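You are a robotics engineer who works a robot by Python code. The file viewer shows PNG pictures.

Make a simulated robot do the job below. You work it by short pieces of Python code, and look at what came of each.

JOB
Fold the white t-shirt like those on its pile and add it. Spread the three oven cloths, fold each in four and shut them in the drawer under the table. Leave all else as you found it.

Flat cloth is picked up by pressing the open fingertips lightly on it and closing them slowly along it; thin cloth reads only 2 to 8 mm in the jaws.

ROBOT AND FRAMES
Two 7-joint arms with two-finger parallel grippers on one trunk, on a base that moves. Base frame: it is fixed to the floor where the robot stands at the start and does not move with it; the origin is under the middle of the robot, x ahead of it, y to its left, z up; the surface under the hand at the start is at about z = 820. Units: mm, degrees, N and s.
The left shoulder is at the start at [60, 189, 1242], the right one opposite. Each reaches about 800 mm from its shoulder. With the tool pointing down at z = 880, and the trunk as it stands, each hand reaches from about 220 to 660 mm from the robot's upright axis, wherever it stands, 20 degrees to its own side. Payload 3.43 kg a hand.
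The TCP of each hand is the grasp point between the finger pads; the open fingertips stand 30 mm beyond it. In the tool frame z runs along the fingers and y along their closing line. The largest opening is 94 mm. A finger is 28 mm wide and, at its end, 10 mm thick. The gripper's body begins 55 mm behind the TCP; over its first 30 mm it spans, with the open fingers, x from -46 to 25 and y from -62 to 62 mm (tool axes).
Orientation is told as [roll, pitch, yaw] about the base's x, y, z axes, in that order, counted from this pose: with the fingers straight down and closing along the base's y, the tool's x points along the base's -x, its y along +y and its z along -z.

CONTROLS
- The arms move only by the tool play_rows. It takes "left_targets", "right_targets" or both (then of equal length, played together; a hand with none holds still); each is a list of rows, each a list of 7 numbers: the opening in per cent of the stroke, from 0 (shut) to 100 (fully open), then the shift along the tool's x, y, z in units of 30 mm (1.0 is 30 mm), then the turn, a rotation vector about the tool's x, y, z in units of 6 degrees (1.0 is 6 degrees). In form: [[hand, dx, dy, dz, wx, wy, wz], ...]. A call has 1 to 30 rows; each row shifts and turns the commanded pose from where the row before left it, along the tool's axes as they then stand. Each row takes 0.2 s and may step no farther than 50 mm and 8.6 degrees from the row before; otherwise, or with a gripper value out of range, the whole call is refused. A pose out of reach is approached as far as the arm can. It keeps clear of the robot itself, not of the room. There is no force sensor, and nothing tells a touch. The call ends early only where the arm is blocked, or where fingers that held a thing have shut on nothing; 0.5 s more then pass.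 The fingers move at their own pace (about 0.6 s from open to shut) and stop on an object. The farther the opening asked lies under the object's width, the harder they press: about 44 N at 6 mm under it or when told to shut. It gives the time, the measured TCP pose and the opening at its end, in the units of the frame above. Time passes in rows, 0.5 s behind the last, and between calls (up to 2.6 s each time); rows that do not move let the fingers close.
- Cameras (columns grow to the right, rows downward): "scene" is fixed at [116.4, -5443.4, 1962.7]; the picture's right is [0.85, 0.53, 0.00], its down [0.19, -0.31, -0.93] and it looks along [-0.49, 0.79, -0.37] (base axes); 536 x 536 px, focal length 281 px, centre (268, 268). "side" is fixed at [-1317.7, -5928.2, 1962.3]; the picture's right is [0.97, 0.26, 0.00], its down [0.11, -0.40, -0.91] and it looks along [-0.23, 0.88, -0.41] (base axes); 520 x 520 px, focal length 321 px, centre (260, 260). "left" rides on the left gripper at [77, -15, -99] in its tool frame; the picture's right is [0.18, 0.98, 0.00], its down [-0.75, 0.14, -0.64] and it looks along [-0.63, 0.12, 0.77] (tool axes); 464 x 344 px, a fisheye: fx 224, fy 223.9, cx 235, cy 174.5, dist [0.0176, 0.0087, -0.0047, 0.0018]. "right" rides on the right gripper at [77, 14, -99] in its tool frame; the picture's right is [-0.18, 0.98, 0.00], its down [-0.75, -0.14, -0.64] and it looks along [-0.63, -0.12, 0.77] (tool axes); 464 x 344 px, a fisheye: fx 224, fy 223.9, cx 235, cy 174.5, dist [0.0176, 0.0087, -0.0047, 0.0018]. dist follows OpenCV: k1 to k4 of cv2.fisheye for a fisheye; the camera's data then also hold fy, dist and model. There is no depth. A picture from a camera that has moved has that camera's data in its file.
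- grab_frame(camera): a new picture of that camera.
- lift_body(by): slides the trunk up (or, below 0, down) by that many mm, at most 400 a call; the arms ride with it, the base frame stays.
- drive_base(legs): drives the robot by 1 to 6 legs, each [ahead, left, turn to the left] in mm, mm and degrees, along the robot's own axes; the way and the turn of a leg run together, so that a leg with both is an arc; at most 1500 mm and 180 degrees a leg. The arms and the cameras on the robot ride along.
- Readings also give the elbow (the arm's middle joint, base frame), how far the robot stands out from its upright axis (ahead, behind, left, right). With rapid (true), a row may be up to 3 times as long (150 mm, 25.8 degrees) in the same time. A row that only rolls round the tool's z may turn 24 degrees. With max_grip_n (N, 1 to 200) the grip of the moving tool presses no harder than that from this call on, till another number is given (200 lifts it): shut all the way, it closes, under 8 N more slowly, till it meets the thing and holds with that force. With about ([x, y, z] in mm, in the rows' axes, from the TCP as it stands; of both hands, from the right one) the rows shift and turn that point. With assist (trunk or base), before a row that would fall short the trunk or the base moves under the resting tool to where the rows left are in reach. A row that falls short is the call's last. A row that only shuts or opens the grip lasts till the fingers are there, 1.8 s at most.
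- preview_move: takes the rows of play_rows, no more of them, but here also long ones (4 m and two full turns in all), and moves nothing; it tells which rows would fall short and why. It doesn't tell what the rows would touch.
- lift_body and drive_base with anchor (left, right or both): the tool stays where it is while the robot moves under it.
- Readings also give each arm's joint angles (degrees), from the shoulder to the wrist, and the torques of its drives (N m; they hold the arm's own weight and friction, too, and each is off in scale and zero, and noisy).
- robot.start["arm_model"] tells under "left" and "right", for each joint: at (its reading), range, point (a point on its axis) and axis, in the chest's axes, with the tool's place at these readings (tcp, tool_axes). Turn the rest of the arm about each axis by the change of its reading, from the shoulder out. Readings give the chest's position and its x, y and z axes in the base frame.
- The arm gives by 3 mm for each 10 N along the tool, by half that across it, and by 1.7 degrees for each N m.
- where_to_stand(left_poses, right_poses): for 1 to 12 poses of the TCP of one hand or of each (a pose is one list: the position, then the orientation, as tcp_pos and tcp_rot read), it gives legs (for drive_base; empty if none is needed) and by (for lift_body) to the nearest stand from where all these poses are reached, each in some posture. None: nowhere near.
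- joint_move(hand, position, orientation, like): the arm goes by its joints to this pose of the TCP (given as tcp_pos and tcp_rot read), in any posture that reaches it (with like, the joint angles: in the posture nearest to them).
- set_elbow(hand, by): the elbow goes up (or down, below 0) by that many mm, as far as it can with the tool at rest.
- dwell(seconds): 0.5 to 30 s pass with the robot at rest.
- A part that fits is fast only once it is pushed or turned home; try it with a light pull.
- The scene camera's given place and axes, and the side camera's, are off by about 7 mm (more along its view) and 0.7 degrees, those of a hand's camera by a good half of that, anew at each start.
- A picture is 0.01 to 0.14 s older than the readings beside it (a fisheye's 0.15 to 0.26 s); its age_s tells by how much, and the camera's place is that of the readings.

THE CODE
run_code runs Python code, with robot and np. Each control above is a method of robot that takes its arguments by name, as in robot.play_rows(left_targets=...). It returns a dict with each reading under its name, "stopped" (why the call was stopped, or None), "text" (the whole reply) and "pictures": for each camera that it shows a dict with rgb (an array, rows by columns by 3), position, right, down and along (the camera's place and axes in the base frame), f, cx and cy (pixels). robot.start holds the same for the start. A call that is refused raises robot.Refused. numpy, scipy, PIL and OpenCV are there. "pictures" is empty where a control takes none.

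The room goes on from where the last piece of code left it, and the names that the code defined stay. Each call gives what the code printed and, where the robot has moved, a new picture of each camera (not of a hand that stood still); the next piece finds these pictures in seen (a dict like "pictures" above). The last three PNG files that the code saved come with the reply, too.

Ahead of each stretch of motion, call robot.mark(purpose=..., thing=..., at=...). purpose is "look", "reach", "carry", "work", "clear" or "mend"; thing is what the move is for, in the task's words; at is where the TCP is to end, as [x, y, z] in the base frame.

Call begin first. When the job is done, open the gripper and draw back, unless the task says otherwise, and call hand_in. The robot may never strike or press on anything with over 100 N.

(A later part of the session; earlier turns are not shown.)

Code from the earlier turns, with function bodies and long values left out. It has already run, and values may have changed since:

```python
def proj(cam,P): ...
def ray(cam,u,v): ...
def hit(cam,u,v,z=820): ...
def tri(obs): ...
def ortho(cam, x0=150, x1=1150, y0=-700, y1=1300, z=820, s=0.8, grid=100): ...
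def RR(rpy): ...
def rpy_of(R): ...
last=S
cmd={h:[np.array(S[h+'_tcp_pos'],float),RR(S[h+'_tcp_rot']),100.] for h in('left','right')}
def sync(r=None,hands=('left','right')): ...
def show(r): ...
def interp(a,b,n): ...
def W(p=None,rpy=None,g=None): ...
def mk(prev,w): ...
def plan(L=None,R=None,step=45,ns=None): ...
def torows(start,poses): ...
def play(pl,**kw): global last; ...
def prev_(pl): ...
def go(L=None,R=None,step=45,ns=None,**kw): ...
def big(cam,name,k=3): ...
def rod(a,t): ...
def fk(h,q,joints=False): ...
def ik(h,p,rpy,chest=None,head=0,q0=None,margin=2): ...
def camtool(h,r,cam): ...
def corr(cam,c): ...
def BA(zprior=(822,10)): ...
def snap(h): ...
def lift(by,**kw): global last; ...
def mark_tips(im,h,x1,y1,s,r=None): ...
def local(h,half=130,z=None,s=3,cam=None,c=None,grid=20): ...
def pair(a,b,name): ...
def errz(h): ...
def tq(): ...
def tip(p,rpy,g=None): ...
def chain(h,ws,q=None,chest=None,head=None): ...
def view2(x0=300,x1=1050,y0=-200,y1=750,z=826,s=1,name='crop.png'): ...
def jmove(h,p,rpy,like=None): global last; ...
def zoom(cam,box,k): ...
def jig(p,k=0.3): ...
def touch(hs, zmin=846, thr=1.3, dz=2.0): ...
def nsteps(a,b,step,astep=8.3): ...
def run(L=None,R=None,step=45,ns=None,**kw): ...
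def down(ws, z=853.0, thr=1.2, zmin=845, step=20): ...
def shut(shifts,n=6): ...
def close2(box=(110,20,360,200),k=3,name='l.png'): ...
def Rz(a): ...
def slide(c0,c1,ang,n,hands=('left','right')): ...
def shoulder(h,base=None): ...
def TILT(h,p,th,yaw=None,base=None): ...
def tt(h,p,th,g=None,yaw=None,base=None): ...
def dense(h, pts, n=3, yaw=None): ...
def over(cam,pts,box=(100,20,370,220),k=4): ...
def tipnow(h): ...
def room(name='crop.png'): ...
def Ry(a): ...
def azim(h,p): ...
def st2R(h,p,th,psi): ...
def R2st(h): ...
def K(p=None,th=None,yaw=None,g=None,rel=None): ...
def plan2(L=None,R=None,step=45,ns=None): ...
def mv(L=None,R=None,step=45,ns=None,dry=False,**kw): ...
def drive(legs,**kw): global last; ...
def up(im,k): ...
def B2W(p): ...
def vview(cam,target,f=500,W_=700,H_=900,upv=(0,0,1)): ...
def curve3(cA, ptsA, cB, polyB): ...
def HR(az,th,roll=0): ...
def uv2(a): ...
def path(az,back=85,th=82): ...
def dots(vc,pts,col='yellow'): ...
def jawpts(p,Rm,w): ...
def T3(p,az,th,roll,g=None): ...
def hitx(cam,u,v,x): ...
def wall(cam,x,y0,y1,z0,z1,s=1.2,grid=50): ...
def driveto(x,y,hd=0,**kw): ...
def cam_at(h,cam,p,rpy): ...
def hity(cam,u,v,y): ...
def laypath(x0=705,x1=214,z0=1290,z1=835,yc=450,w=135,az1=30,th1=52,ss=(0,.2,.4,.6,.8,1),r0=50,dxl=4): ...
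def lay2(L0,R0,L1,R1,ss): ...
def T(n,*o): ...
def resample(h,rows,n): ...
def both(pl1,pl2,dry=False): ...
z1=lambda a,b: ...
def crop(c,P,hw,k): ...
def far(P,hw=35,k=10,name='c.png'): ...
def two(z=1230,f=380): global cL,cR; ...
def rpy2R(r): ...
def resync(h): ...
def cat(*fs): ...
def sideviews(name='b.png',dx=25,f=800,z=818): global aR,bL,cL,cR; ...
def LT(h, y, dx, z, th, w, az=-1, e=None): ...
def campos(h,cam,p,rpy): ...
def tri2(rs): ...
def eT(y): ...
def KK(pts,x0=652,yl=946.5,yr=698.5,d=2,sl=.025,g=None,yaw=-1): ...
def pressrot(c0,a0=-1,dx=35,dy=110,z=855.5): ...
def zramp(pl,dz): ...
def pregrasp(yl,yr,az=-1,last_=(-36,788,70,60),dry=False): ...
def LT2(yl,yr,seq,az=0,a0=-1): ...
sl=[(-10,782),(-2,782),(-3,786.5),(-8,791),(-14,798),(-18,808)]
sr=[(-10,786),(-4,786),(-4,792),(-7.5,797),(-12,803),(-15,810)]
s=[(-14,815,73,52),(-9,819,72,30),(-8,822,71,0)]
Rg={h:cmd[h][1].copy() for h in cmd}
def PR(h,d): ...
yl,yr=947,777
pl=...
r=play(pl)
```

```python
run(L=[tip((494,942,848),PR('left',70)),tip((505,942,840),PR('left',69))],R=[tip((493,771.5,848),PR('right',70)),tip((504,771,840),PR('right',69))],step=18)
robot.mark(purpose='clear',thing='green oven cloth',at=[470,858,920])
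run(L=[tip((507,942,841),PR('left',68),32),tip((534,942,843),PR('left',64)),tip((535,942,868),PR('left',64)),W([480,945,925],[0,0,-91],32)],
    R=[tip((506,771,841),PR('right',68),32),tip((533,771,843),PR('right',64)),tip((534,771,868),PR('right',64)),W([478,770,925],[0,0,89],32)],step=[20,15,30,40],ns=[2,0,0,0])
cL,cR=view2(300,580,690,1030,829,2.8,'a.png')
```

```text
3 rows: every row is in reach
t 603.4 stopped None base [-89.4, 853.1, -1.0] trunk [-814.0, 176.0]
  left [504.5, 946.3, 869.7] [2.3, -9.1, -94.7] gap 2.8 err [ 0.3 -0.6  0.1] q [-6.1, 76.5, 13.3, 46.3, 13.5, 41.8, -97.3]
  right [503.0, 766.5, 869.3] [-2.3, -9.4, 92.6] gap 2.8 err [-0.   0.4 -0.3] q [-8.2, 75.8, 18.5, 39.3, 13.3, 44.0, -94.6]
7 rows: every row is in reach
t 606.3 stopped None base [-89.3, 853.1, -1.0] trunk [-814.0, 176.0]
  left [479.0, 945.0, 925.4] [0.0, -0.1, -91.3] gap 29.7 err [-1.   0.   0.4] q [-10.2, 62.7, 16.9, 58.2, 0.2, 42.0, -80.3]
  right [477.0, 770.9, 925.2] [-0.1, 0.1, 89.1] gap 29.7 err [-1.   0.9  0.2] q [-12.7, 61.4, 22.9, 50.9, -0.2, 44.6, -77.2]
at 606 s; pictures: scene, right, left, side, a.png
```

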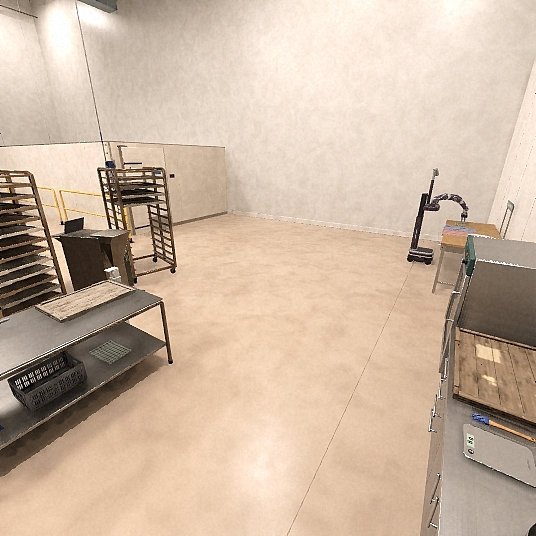

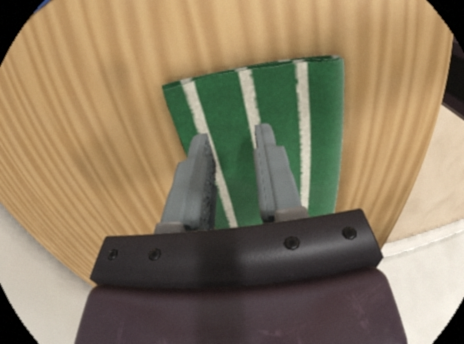

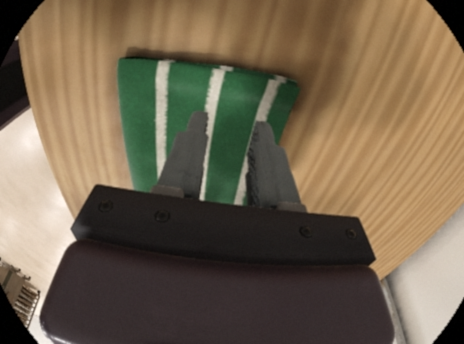

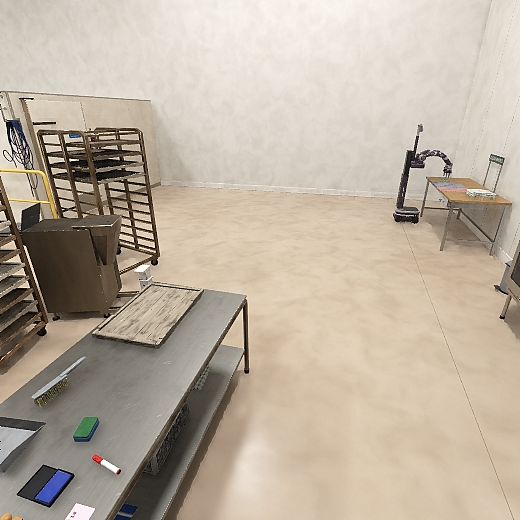

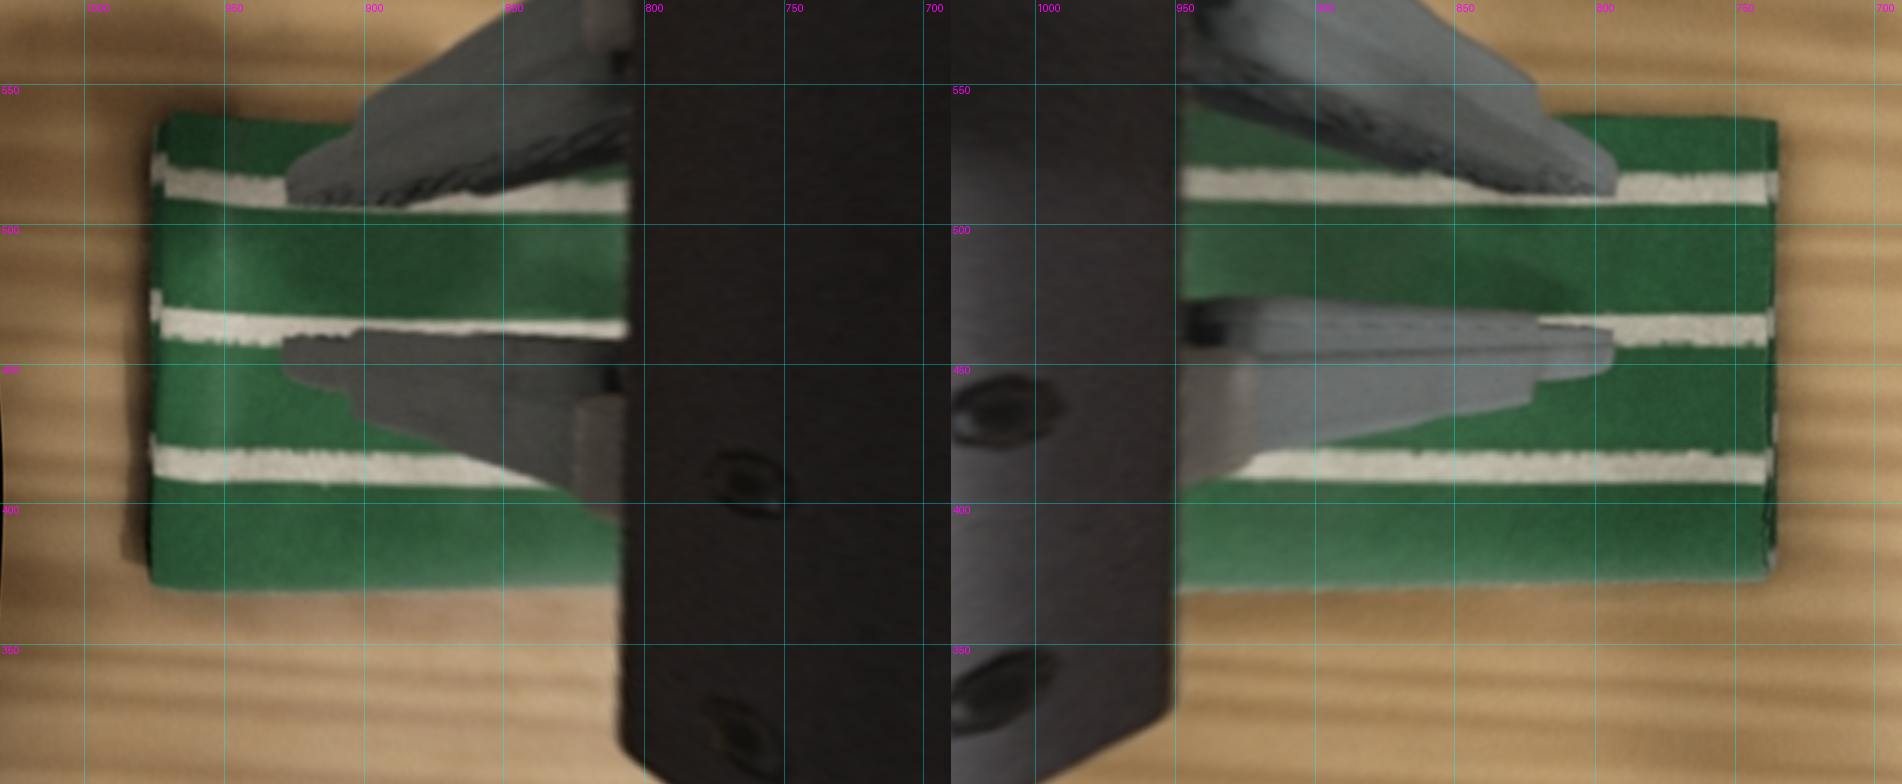

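```python
robot.mark(purpose='carry',thing='green oven cloth',at=[262,857,857])
down({'left':([448,932],[0,0,-91],62),'right':([447,782],[0,0,89],62)},z=856,thr=2,step=25)
pl=zramp(slide(np.array([454,857.]),np.array([265,860.]),-1,10),{'left':-2,'right':-2});r=prev_(pl);assert 'every row' in r['text']
play(pl)
cL,cR=view2(140,400,690,1030,827,2.8,'a.png')
```

```text
t 608.4 stopped None base [-89.4, 853.1, -1.0] trunk [-814.0, 176.0]
  left [447.2, 931.9, 857.0] [0.2, 0.1, -90.8] gap 58.7 err [-0.8 -0.1  1. ] q [-12.5, 67.9, 20.9, 58.1, -0.3, 32.9, -77.1]
  right [445.7, 782.7, 858.6] [-0.1, 0.1, 89.1] gap 58.7 err [-1.3  0.7  2.6] q [-14.7, 66.3, 26.7, 50.9, -0.2, 35.9, -75.2]
t 608.8 stopped None base [-89.4, 853.1, -1.0] trunk [-814.0, 176.0]
  left [447.4, 931.7, 856.5] [0.3, 0.1, -90.8] gap 58.7 err [-0.6 -0.3  3. ] q [-12.5, 68.2, 20.8, 57.8, -0.3, 33.0, -77.1]
  right [445.6, 782.7, 858.7] [-0.2, 0.1, 89.1] gap 58.7 err [-1.4  0.7  2.7] q [-14.7, 66.4, 26.6, 50.8, -0.2, 35.9, -75.2]
10 rows: every row is in reach
t 611.3 stopped None base [-89.3, 853.1, -1.0] trunk [-814.0, 176.0]
  left [261.6, 934.5, 855.3] [0.4, -0.2, -91.8] gap 58.7 err [ 1.3 -0.6  3.8] q [-19.9, 41.2, 47.4, 90.2, 6.5, 0.7, -77.4]
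  right [256.7, 786.2, 856.6] [-0.4, 0.0, 88.0] gap 57.9 err [0.  1.1 2.6] q [-23.7, 38.4, 52.3, 85.4, -3.1, 3.5, -62.3]
at 612 s; pictures: scene, right, left, side, a.png
```

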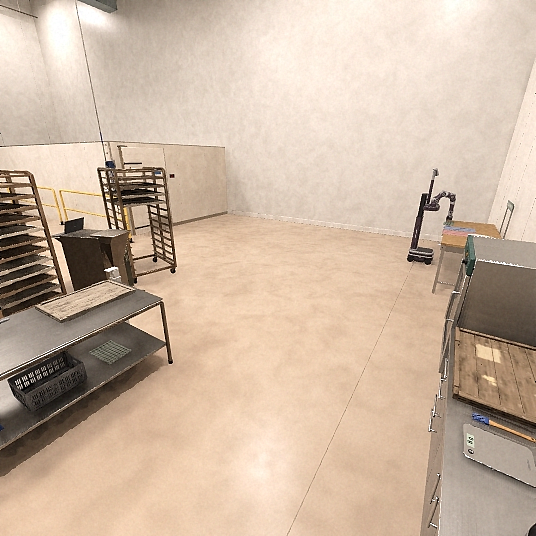

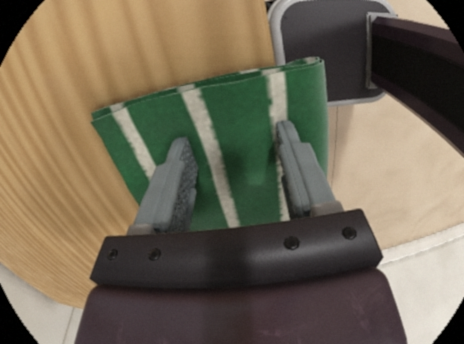

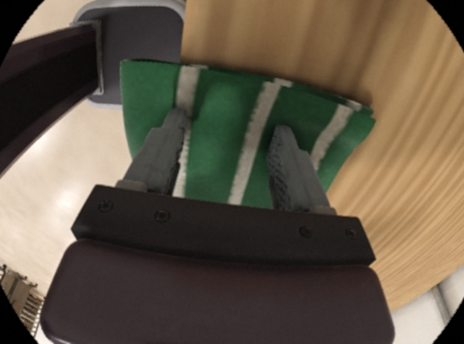

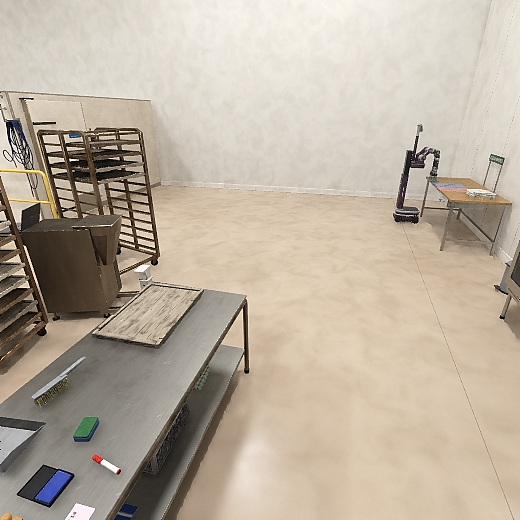

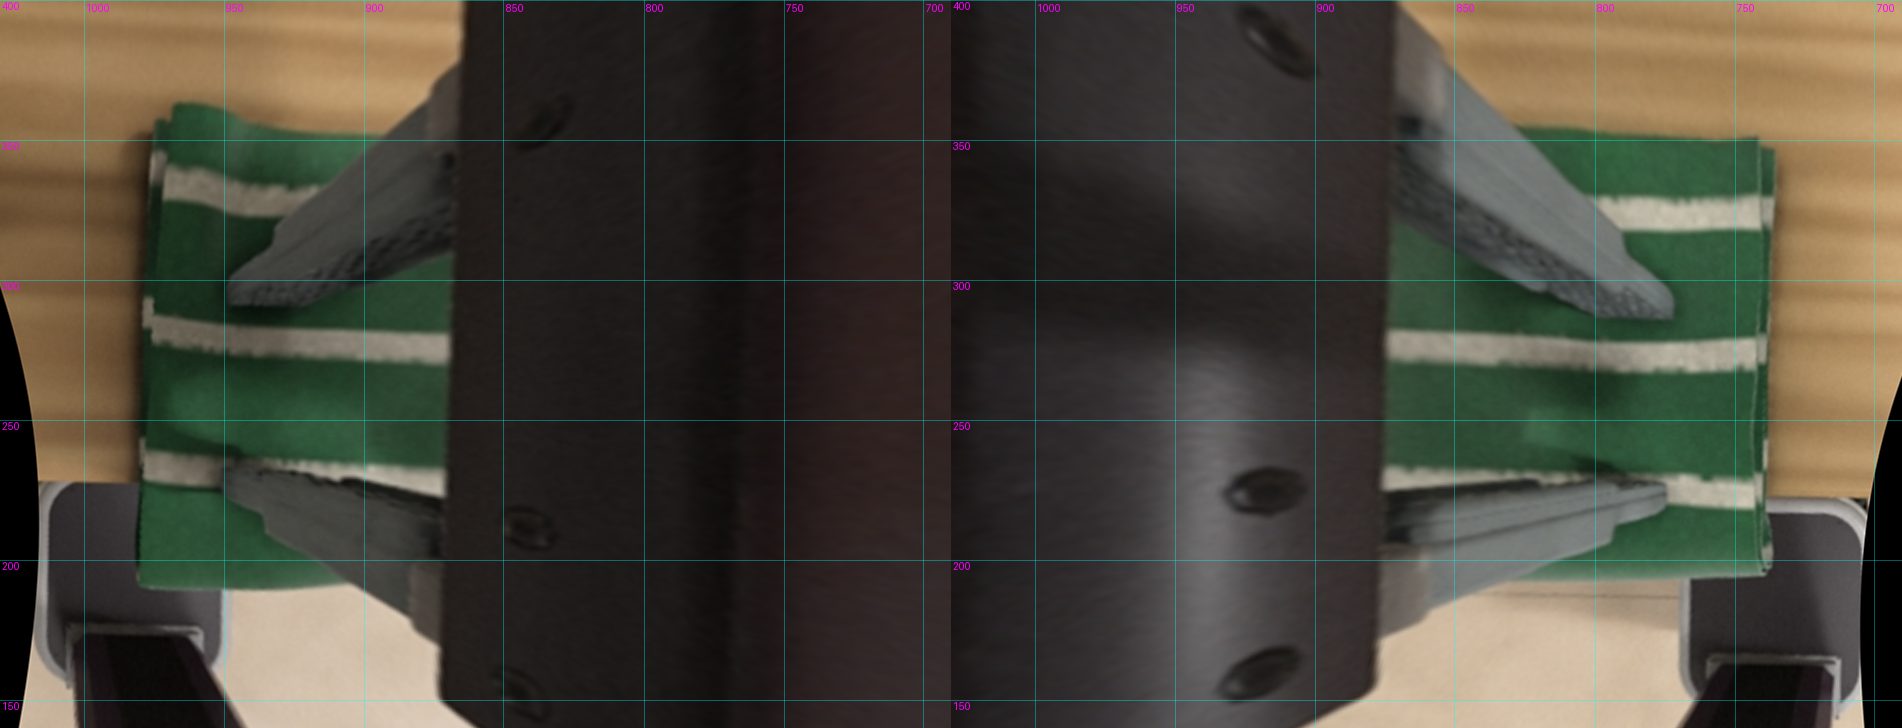

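```python
robot.mark(purpose='reach',thing='blue oven cloth',at=[185,442,835])
mv(L=[K((268,935,852),0,-92,62),K((325,955,925),2,-91,64),K((395,972,985),5,-91,64)],R=[K((264,785,852),0,88,62),K((322,755,925),2,89,64),K((392,722,985),5,89,64)],step=[30,45,45])
driveto(-215,444,-1)
cL,cR=view2(130,720,210,680,823,1.7,'a.png')
```

```text
8 rows: every row is in reach
t 614.5 stopped None base [-89.3, 853.1, -1.0] trunk [-814.0, 176.0]
  left [391.8, 971.7, 1014.3] [4.7, -0.5, -91.1] gap 58.7 err [-0.6 -0.7 -0.6] q [-9.0, 29.0, 30.7, 88.4, -0.5, 27.1, -80.6]
  right [388.9, 722.6, 1014.6] [-4.8, -0.9, 89.1] gap 60.8 err [-0.5  1.  -0.3] q [-8.5, 26.3, 36.2, 84.2, 0.3, 28.4, -81.8]
t 617.2 stopped None base [-214.7, 470.6, -1.5] trunk [-814.0, 176.0]
  left [267.9, 580.3, 1014.3] [4.9, -0.6, -91.3] gap 58.7 err [0. 0. 0.] q [-9.0, 28.9, 30.7, 88.6, -0.6, 26.8, -80.5]
  right [263.6, 331.2, 1015.0] [-4.8, -0.8, 88.8] gap 60.8 err [0. 0. 0.] q [-8.6, 26.3, 36.2, 84.2, 0.3, 28.3, -81.8]
at 617 s; pictures: scene, right, left, side, a.png
```

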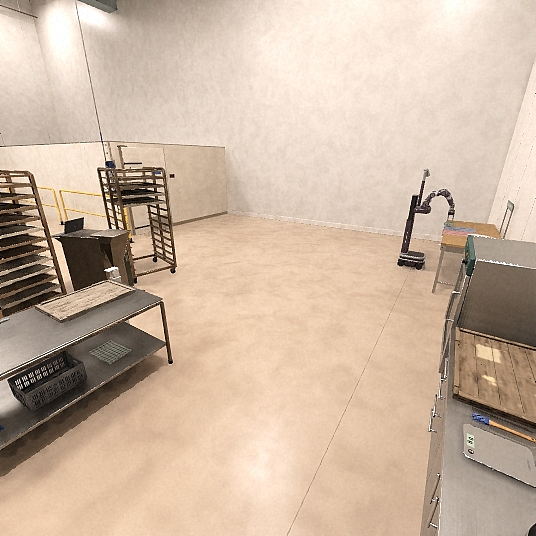

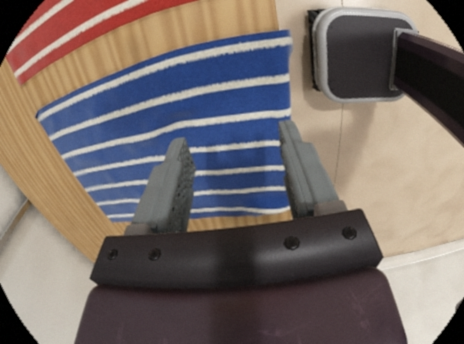

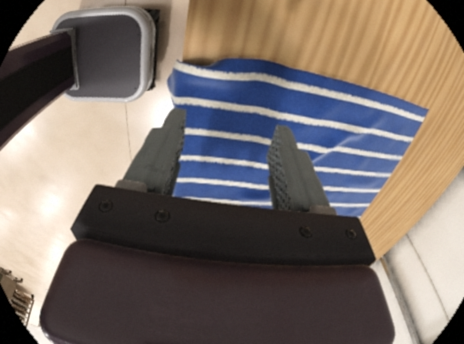

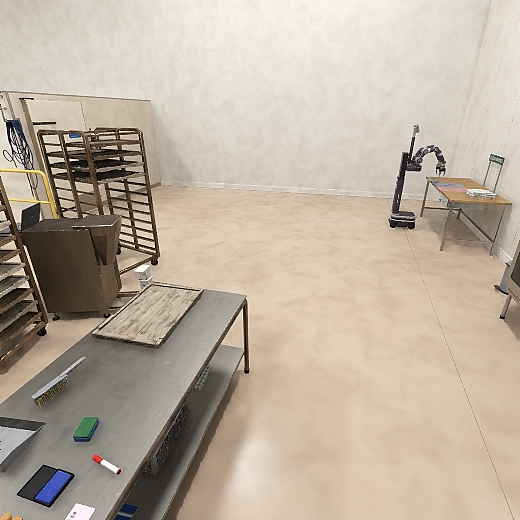

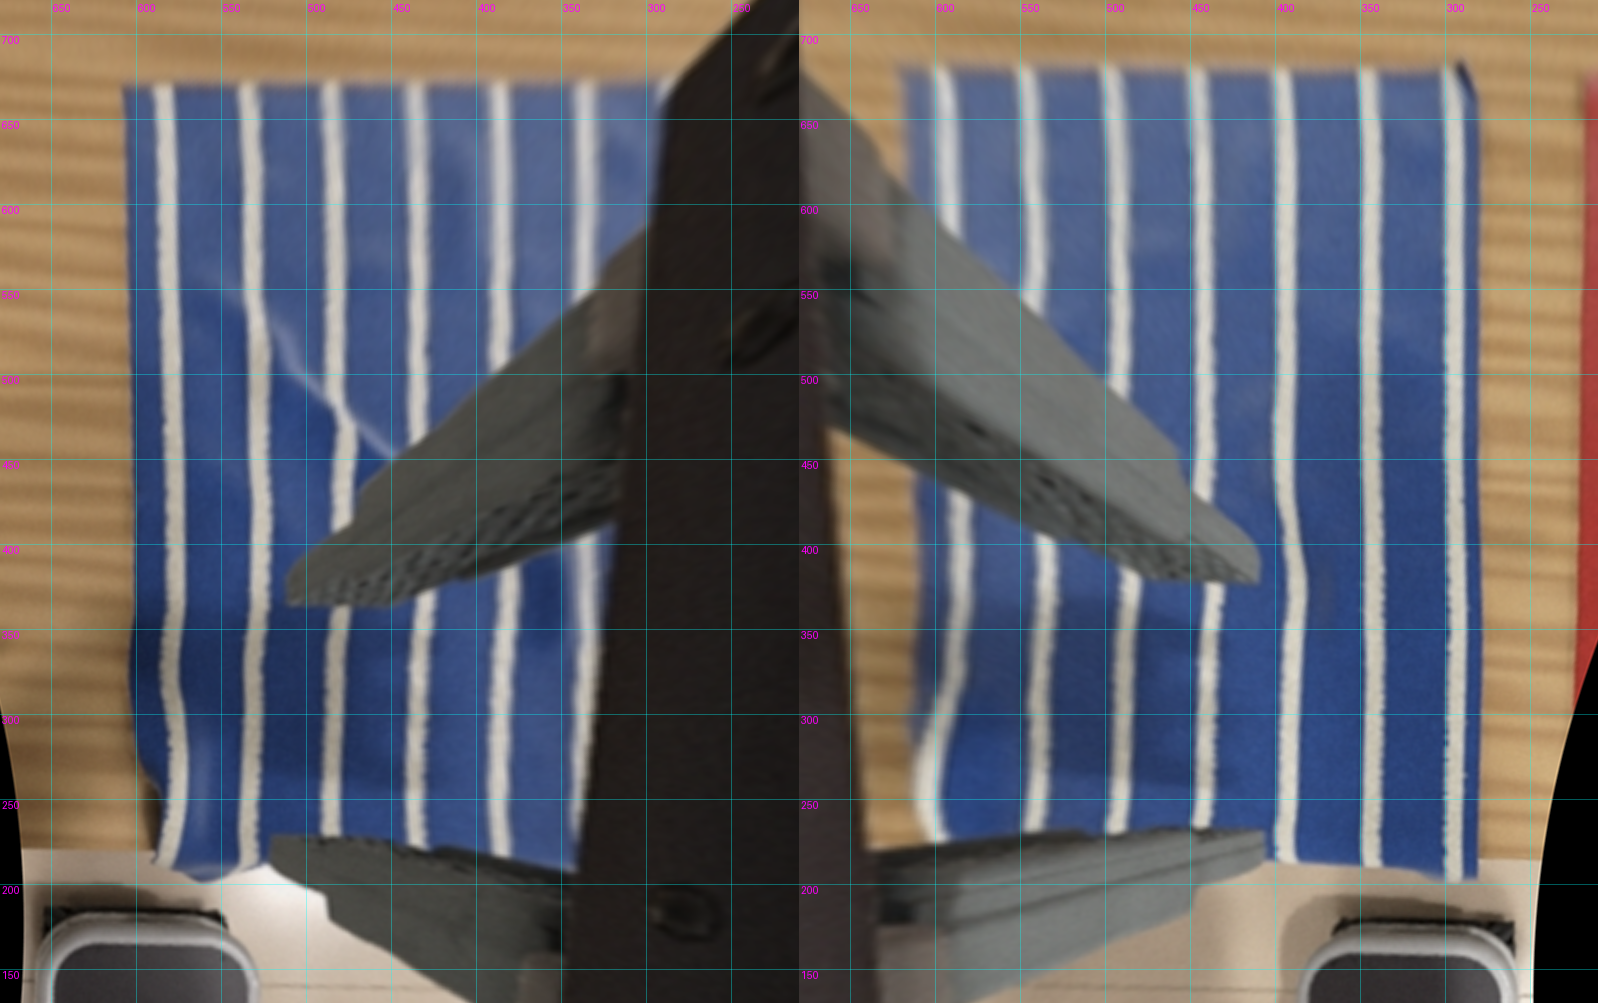

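```python
def pregrasp(yl,yr,az=5,a0=-1,last_=((-40,786,68,60),(-28,783,73,60)),dry=False):
    el,er=eT(yl),eT(yr);g=64
    pl=cat(lambda:plan2([K((el-12,yl+6,962),17,-92,g),K((el-50,yl,912),32,-92,g)],[K((er-12,yr,962),17,90,g),K((er-50,yr,912),32,90,g)]),
       lambda:plan([T3((el-46,yl,856),a0-az-2,54,-90,g)]+[LT('left',yl,*q,az=a0-az) for q in last_],[T3((er-46,yr,856),a0+az+2,54,90,g)]+[LT('right',yr,*q,az=a0+az) for q in last_],step=[40,28,16]))
    r=prev_(pl)
    if dry or 'every row' not in r['text']: return pl
    r=play(pl);print(last['left_elbow'],last['right_elbow']);return not r['stopped']
top=(cL,cR)
ok=pregrasp(563,320)
if ok is True: sideviews(dx=15,f=1000,z=812);old=(bL,aR)
```

```text
10 rows: every row is in reach
t 620.3 stopped None base [-214.7, 470.6, -1.5] trunk [-814.0, 176.0]
  left [170.0, 563.7, 821.0] [72.7, 0.1, -96.2] gap 58.7 err [-0.4 -1.4  0.5] q [-27.5, 68.1, 77.9, 55.4, 21.6, -92.6, -82.0]
  right [168.0, 317.3, 820.2] [-72.9, -0.2, 93.8] gap 60.8 err [ 0.5 -1.3 -0.3] q [-13.8, 67.7, 81.0, 52.9, 8.3, -94.4, -86.7]
[32.1, 553.0, 1147.0] [37.0, 319.0, 1145.1]
at 620 s; pictures: scene, right, left, side, b.png
```

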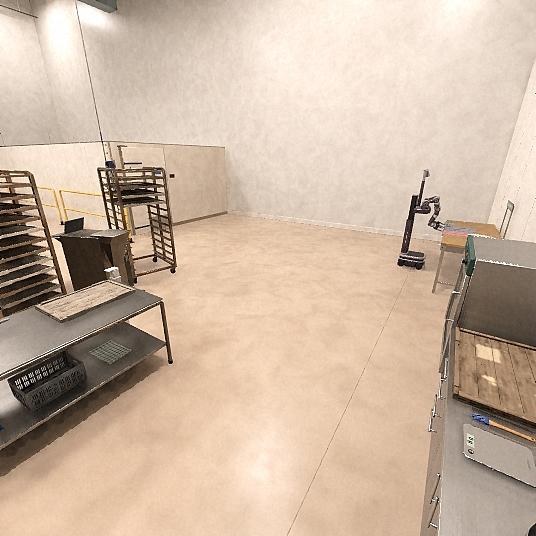

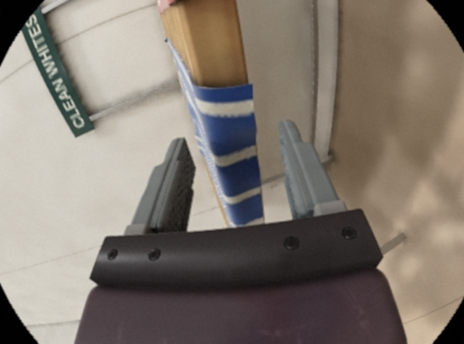

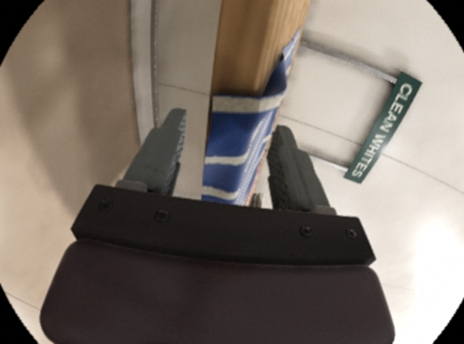

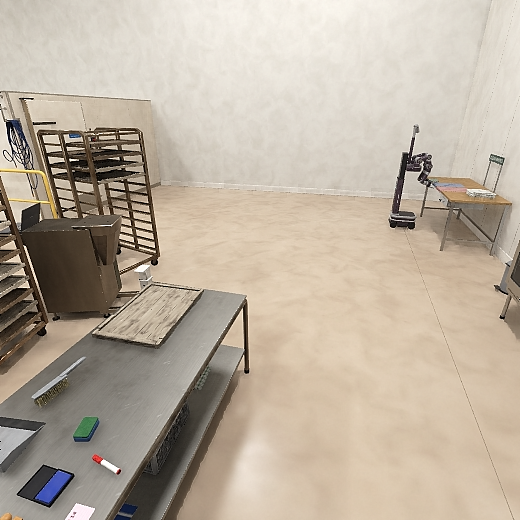

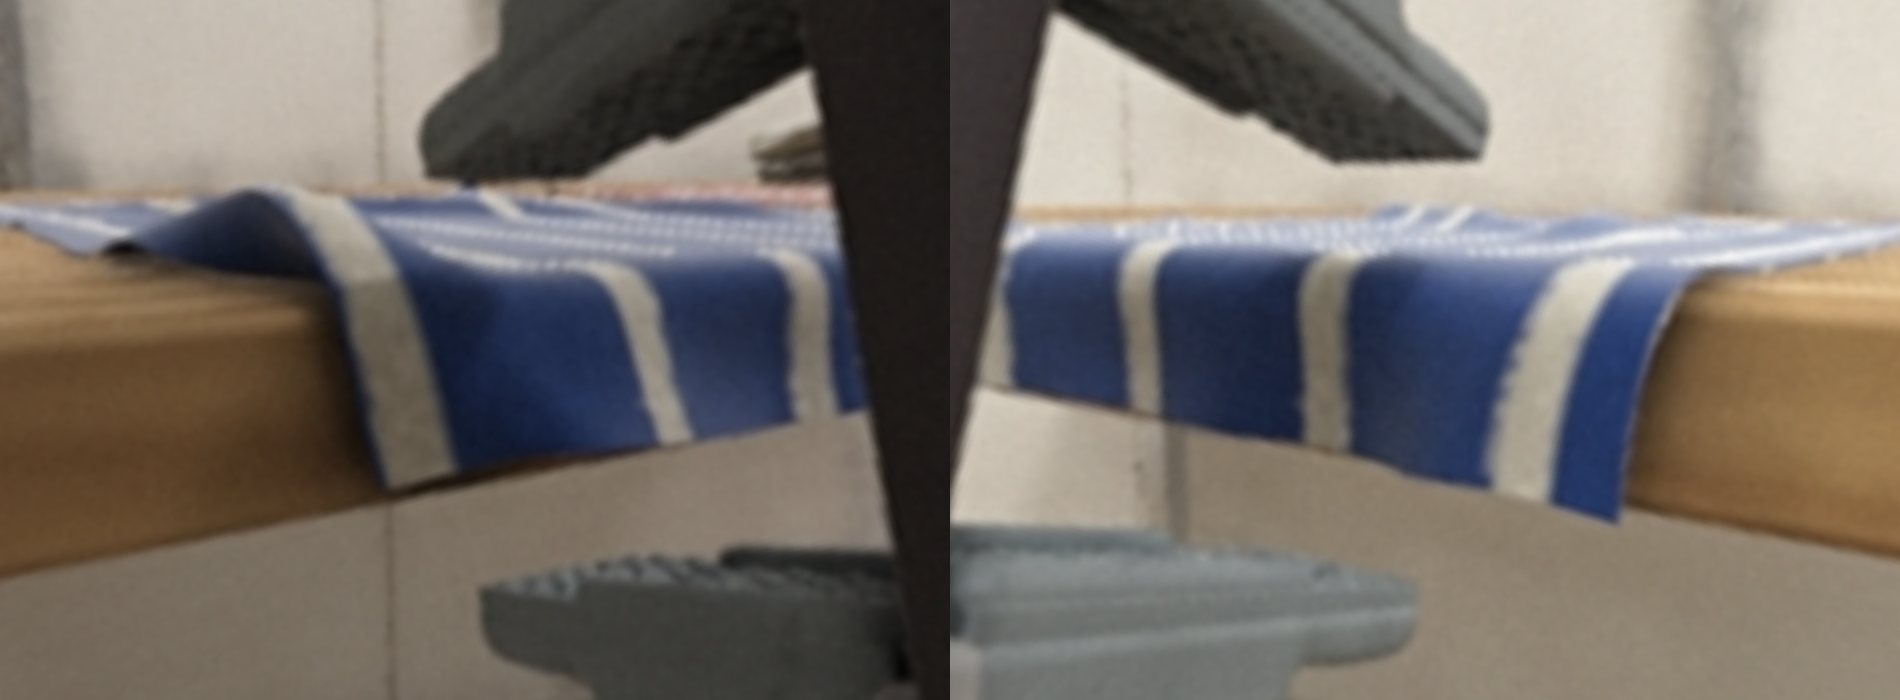

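```python
print('L',hity(bL,420,480,583),hity(bL,675,442,534),hity(bL,815,420,485))
print('R',hity(aR,668,522,281),hity(aR,572,498,295),hity(aR,378,448,343),hity(aR,197,410,392))
print('L under',[np.round(hit(bL,*p,790),1) for p in[(10,575),(350,505)]],'R',[np.round(hit(aR,*p,790),1) for p in[(690,512),(930,555)]])
```

```text
L [195.7914988  583.         798.37757877] [196.22617173 534.         796.40789743] [206.68146091 485.         791.2525995 ]
R [197.38679432 281.         793.53982731] [196.78826718 295.         794.7253763 ] [213.41181948 343.         792.32605883] [214.73762126 392.         793.74246772]
L under [array([212.7, 633.6, 790. ]), array([213.7, 585.2, 790. ])] R [array([214.4, 284.5, 790. ]), array([213.5, 251.4, 790. ])]
at 620 s; pictures: none, as the robot has not moved
```

```python
def scoop(yl,yr,el,er,az,sl,sr=None,a0=-1):
    run(L=[LT('left',yl,*s,73,60,az=a0-az,e=el) for s in sl],R=[LT('right',yr,*s,73,60,az=a0+az,e=er) for s in (sr or sl)],step=16)
    sideviews(dx=-10,f=1100,z=815)
S1=[(-13,782),(-1,783),(-3,788),(-7,793),(-12.5,800),(-17,809)]
scoop(551,321,215,214,5,S1)
```

```text
7 rows: every row is in reach
t 622.2 stopped None base [-214.7, 470.6, -1.5] trunk [-814.0, 176.0]
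  left [177.3, 551.9, 846.3] [72.6, 0.0, -96.2] gap 58.7 err [-0.9 -1.2 -0.2] q [-30.0, 60.4, 79.0, 60.9, 23.9, -91.2, -81.6]
  right [177.7, 318.5, 846.3] [-72.9, -0.1, 93.8] gap 60.8 err [ 0.6 -1.1 -0.2] q [-13.4, 59.6, 82.7, 58.6, 7.9, -93.7, -86.9]
at 622 s; pictures: scene, right, left, side, b.png
```

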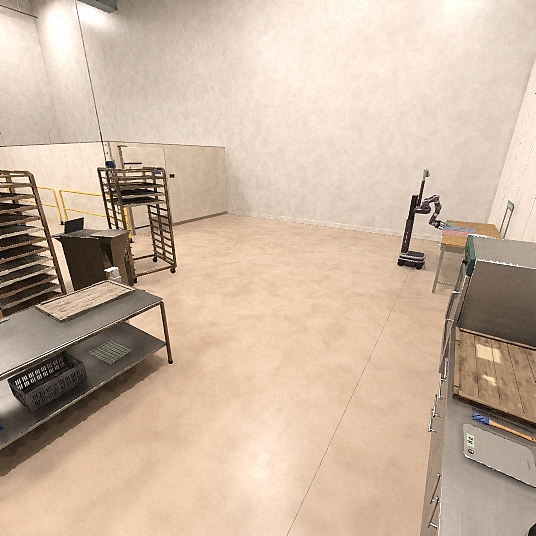

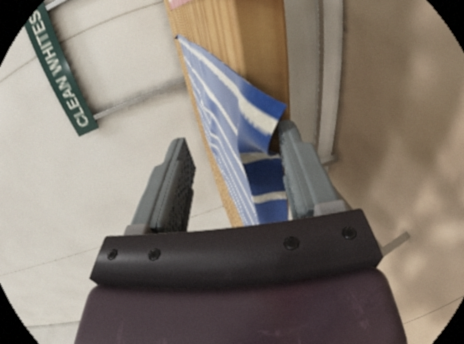

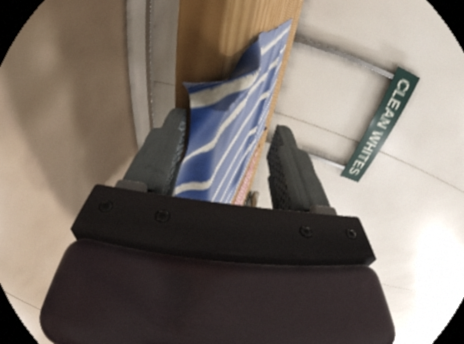

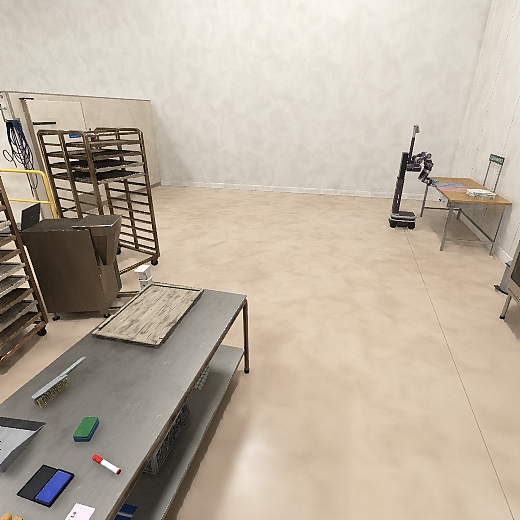

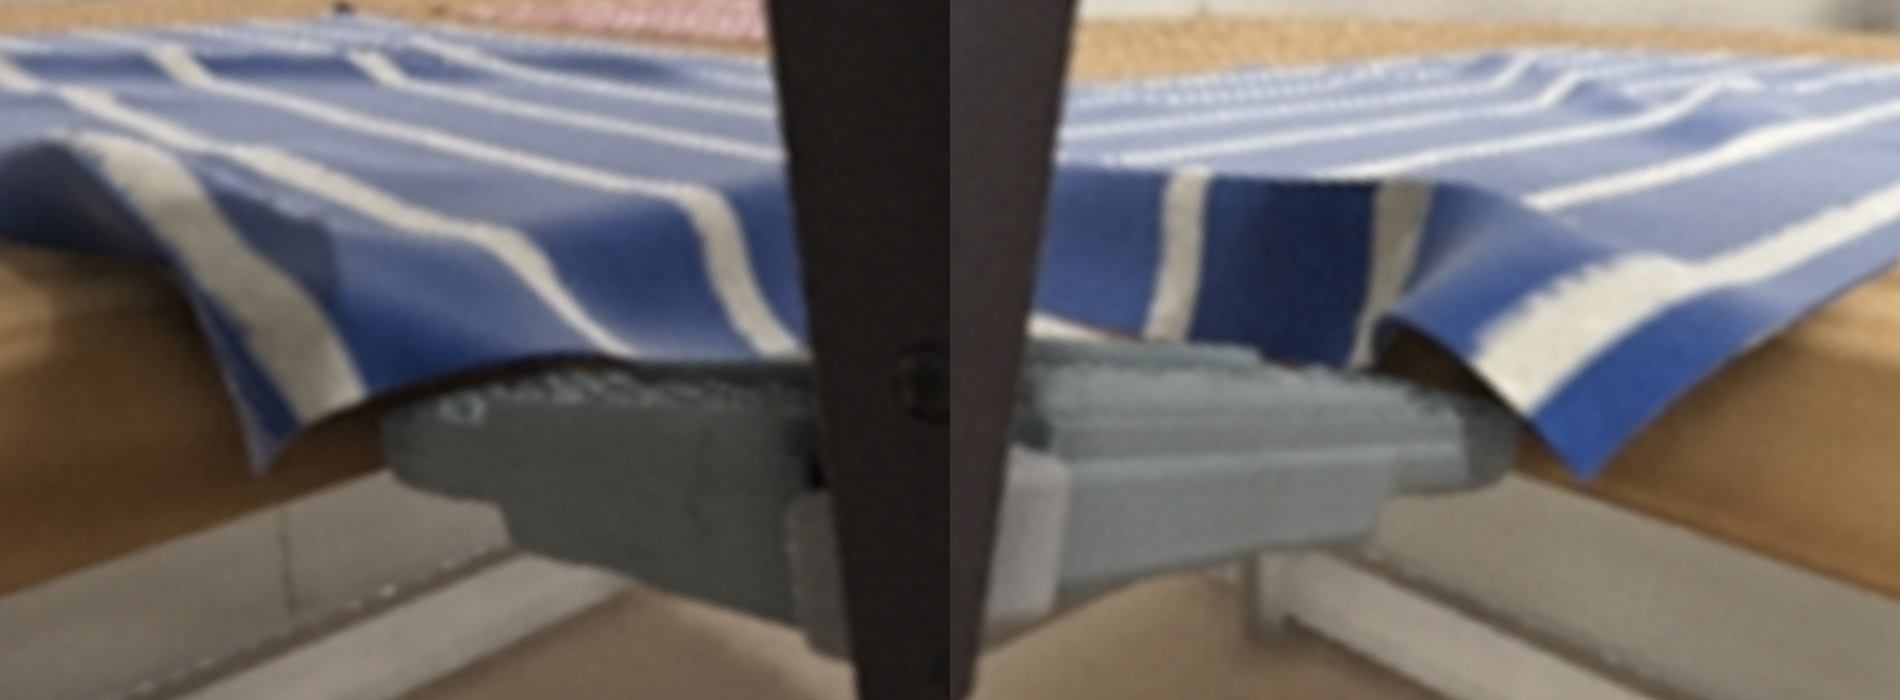

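```python
def closeup(yl,yr,el,er,az,a0=-1,s=((-15,816,73,52),(-12,820,72,30),(-11,824,71,0))):
    run(L=[LT('left',yl,*q,az=a0-az,e=el) for q in s],R=[LT('right',yr,*q,az=a0+az,e=er) for q in s],ns=[1,2,3])
    sideviews(dx=-10,f=1100,z=820);print(tipnow('left'),tipnow('right'))
closeup(551,316,215,214,5)
```

```text
6 rows: every row is in reach
t 623.9 stopped None base [-214.7, 470.6, -1.5] trunk [-814.0, 176.0]
  left [175.0, 552.6, 834.4] [71.0, 0.0, -96.1] gap 2.2 err [-0.8 -1.4  0.6] q [-30.0, 62.6, 78.1, 59.6, 23.8, -89.6, -81.5]
  right [175.8, 312.6, 834.8] [-71.7, -0.1, 94.0] gap 2.4 err [ 1.1 -1.4  1. ] q [-10.9, 62.0, 81.9, 57.2, 5.3, -92.7, -87.9]
[204. 551. 824.] [203. 316. 824.]
at 624 s; pictures: scene, right, left, side, b.png
```

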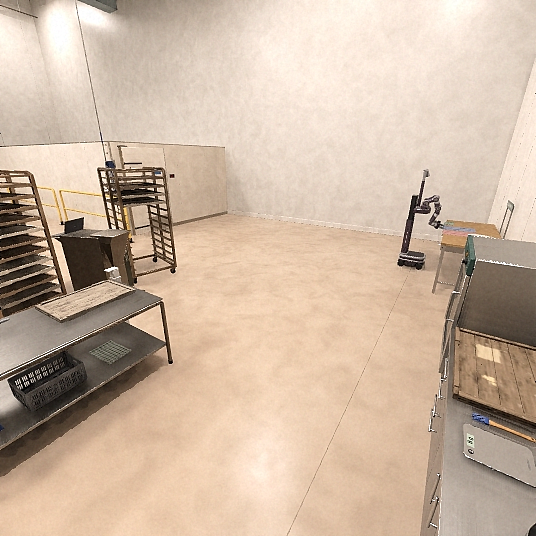

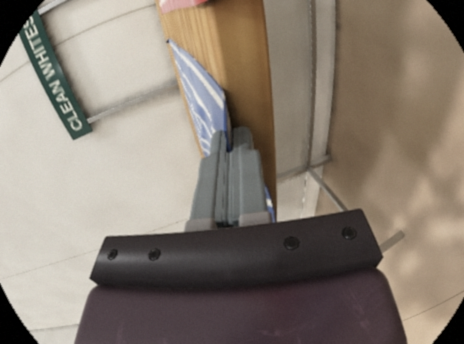

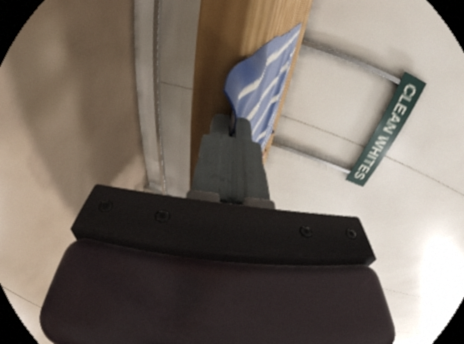

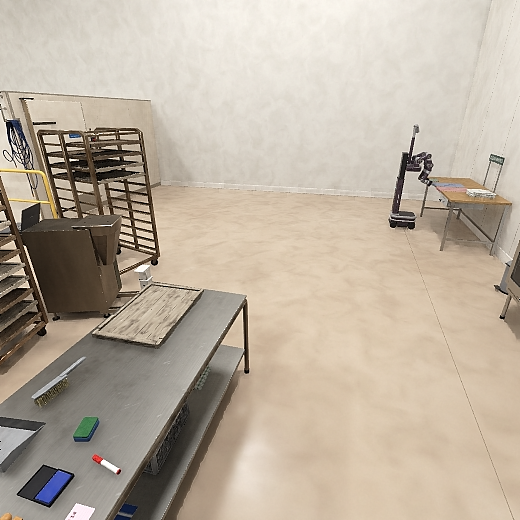

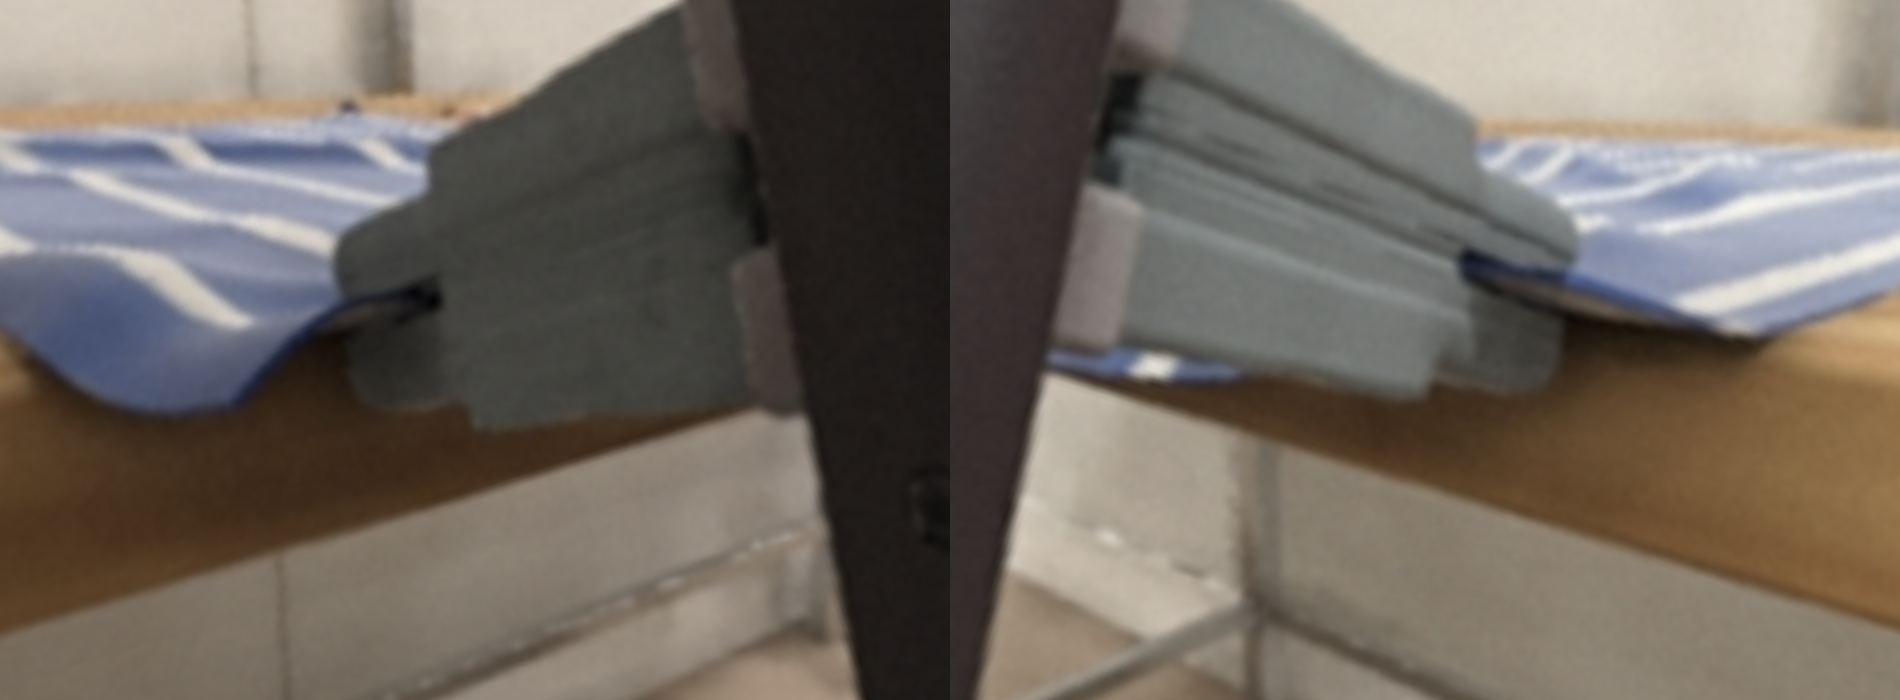

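```python
def fold_up(yl,yr,x0,h,dl=0):
    global Rg
    Rg={k:cmd[k][1].copy() for k in cmd};xl,xr=tipnow('left')[0],tipnow('right')[0];z=823+h
    pl=cat(lambda:plan([tip((xl+5,yl,842),PR('left',10)),tip((xl+27,yl,872),PR('left',26))],[tip((xr+5,yr,842),PR('right',10)),tip((xr+27,yr,872),PR('right',26))],step=30),
      lambda:plan2([K(((xl+27+x0+dl)/2,yl,(872+z)/2),24,-91),K((x0+dl,yl,z),4,-91)],[K(((xr+27+x0-dl)/2,yr,(872+z)/2),24,89),K((x0-dl,yr,z),4,89)]))
    r=prev_(pl);assert 'every row' in r['text'];r=play(pl);assert not r['stopped']
robot.mark(purpose='work',thing='blue oven cloth',at=[642,434,866])
fold_up(551,316,272,101)
driveto(60,471,-1.5)
print(tipnow('left'),tipnow('right'))
run(L=[tip((584,552,897),PR('left',70)),tip((613,552,863),PR('left',71))],R=[tip((584,316,897),PR('right',70)),tip((613,316,863),PR('right',71))],step=28)
cL,cR=view2(400,730,225,655,824,2.2,'a.png')
sideviews(dx=0,f=700,z=835)
```

```text
10 rows: every row is in reach
t 626.9 stopped None base [-214.7, 470.6, -1.5] trunk [-814.0, 176.0]
  left [270.2, 550.4, 954.2] [3.8, -0.8, -90.9] gap 2.2 err [ 0.2 -1.1  0.3] q [-12.6, 36.0, 39.3, 76.2, -0.3, 24.5, -76.8]
  right [270.4, 314.1, 953.2] [-4.2, -0.4, 89.1] gap 2.1 err [ 0.5 -1.7 -0.7] q [-6.5, 35.9, 39.2, 77.1, -0.1, 23.5, -83.8]
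t 629.6 stopped None base [58.3, 469.8, -0.9] trunk [-818.0, 172.0]
  left [541.2, 553.7, 954.4] [3.9, -0.8, -90.8] gap 2.2 err [0. 0. 0.] q [-12.6, 36.0, 39.3, 76.2, -0.3, 24.4, -76.8]
  right [542.2, 317.7, 953.6] [-4.2, -0.4, 89.3] gap 2.1 err [0. 0. 0.] q [-6.5, 35.8, 39.2, 77.2, -0.1, 23.4, -83.8]
[543.23442509 553.25365605 924.47238914] [544.39953377 317.88201724 923.6812948 ]
4 rows: every row is in reach
t 631.1 stopped None base [58.2, 469.8, -0.9] trunk [-818.0, 172.0]
  left [612.4, 554.2, 892.9] [0.3, -4.8, -92.6] gap 2.2 err [-0.7 -0.3  0. ] q [-8.6, 61.9, 27.4, 52.2, 7.6, 37.9, -88.9]
  right [612.4, 313.2, 892.7] [0.0, -4.7, 90.5] gap 2.1 err [-0.6 -0.3 -0.2] q [-3.3, 62.3, 26.7, 52.4, 7.5, 38.6, -94.1]
at 631 s; pictures: scene, right, left, side, a.png, b.png
```

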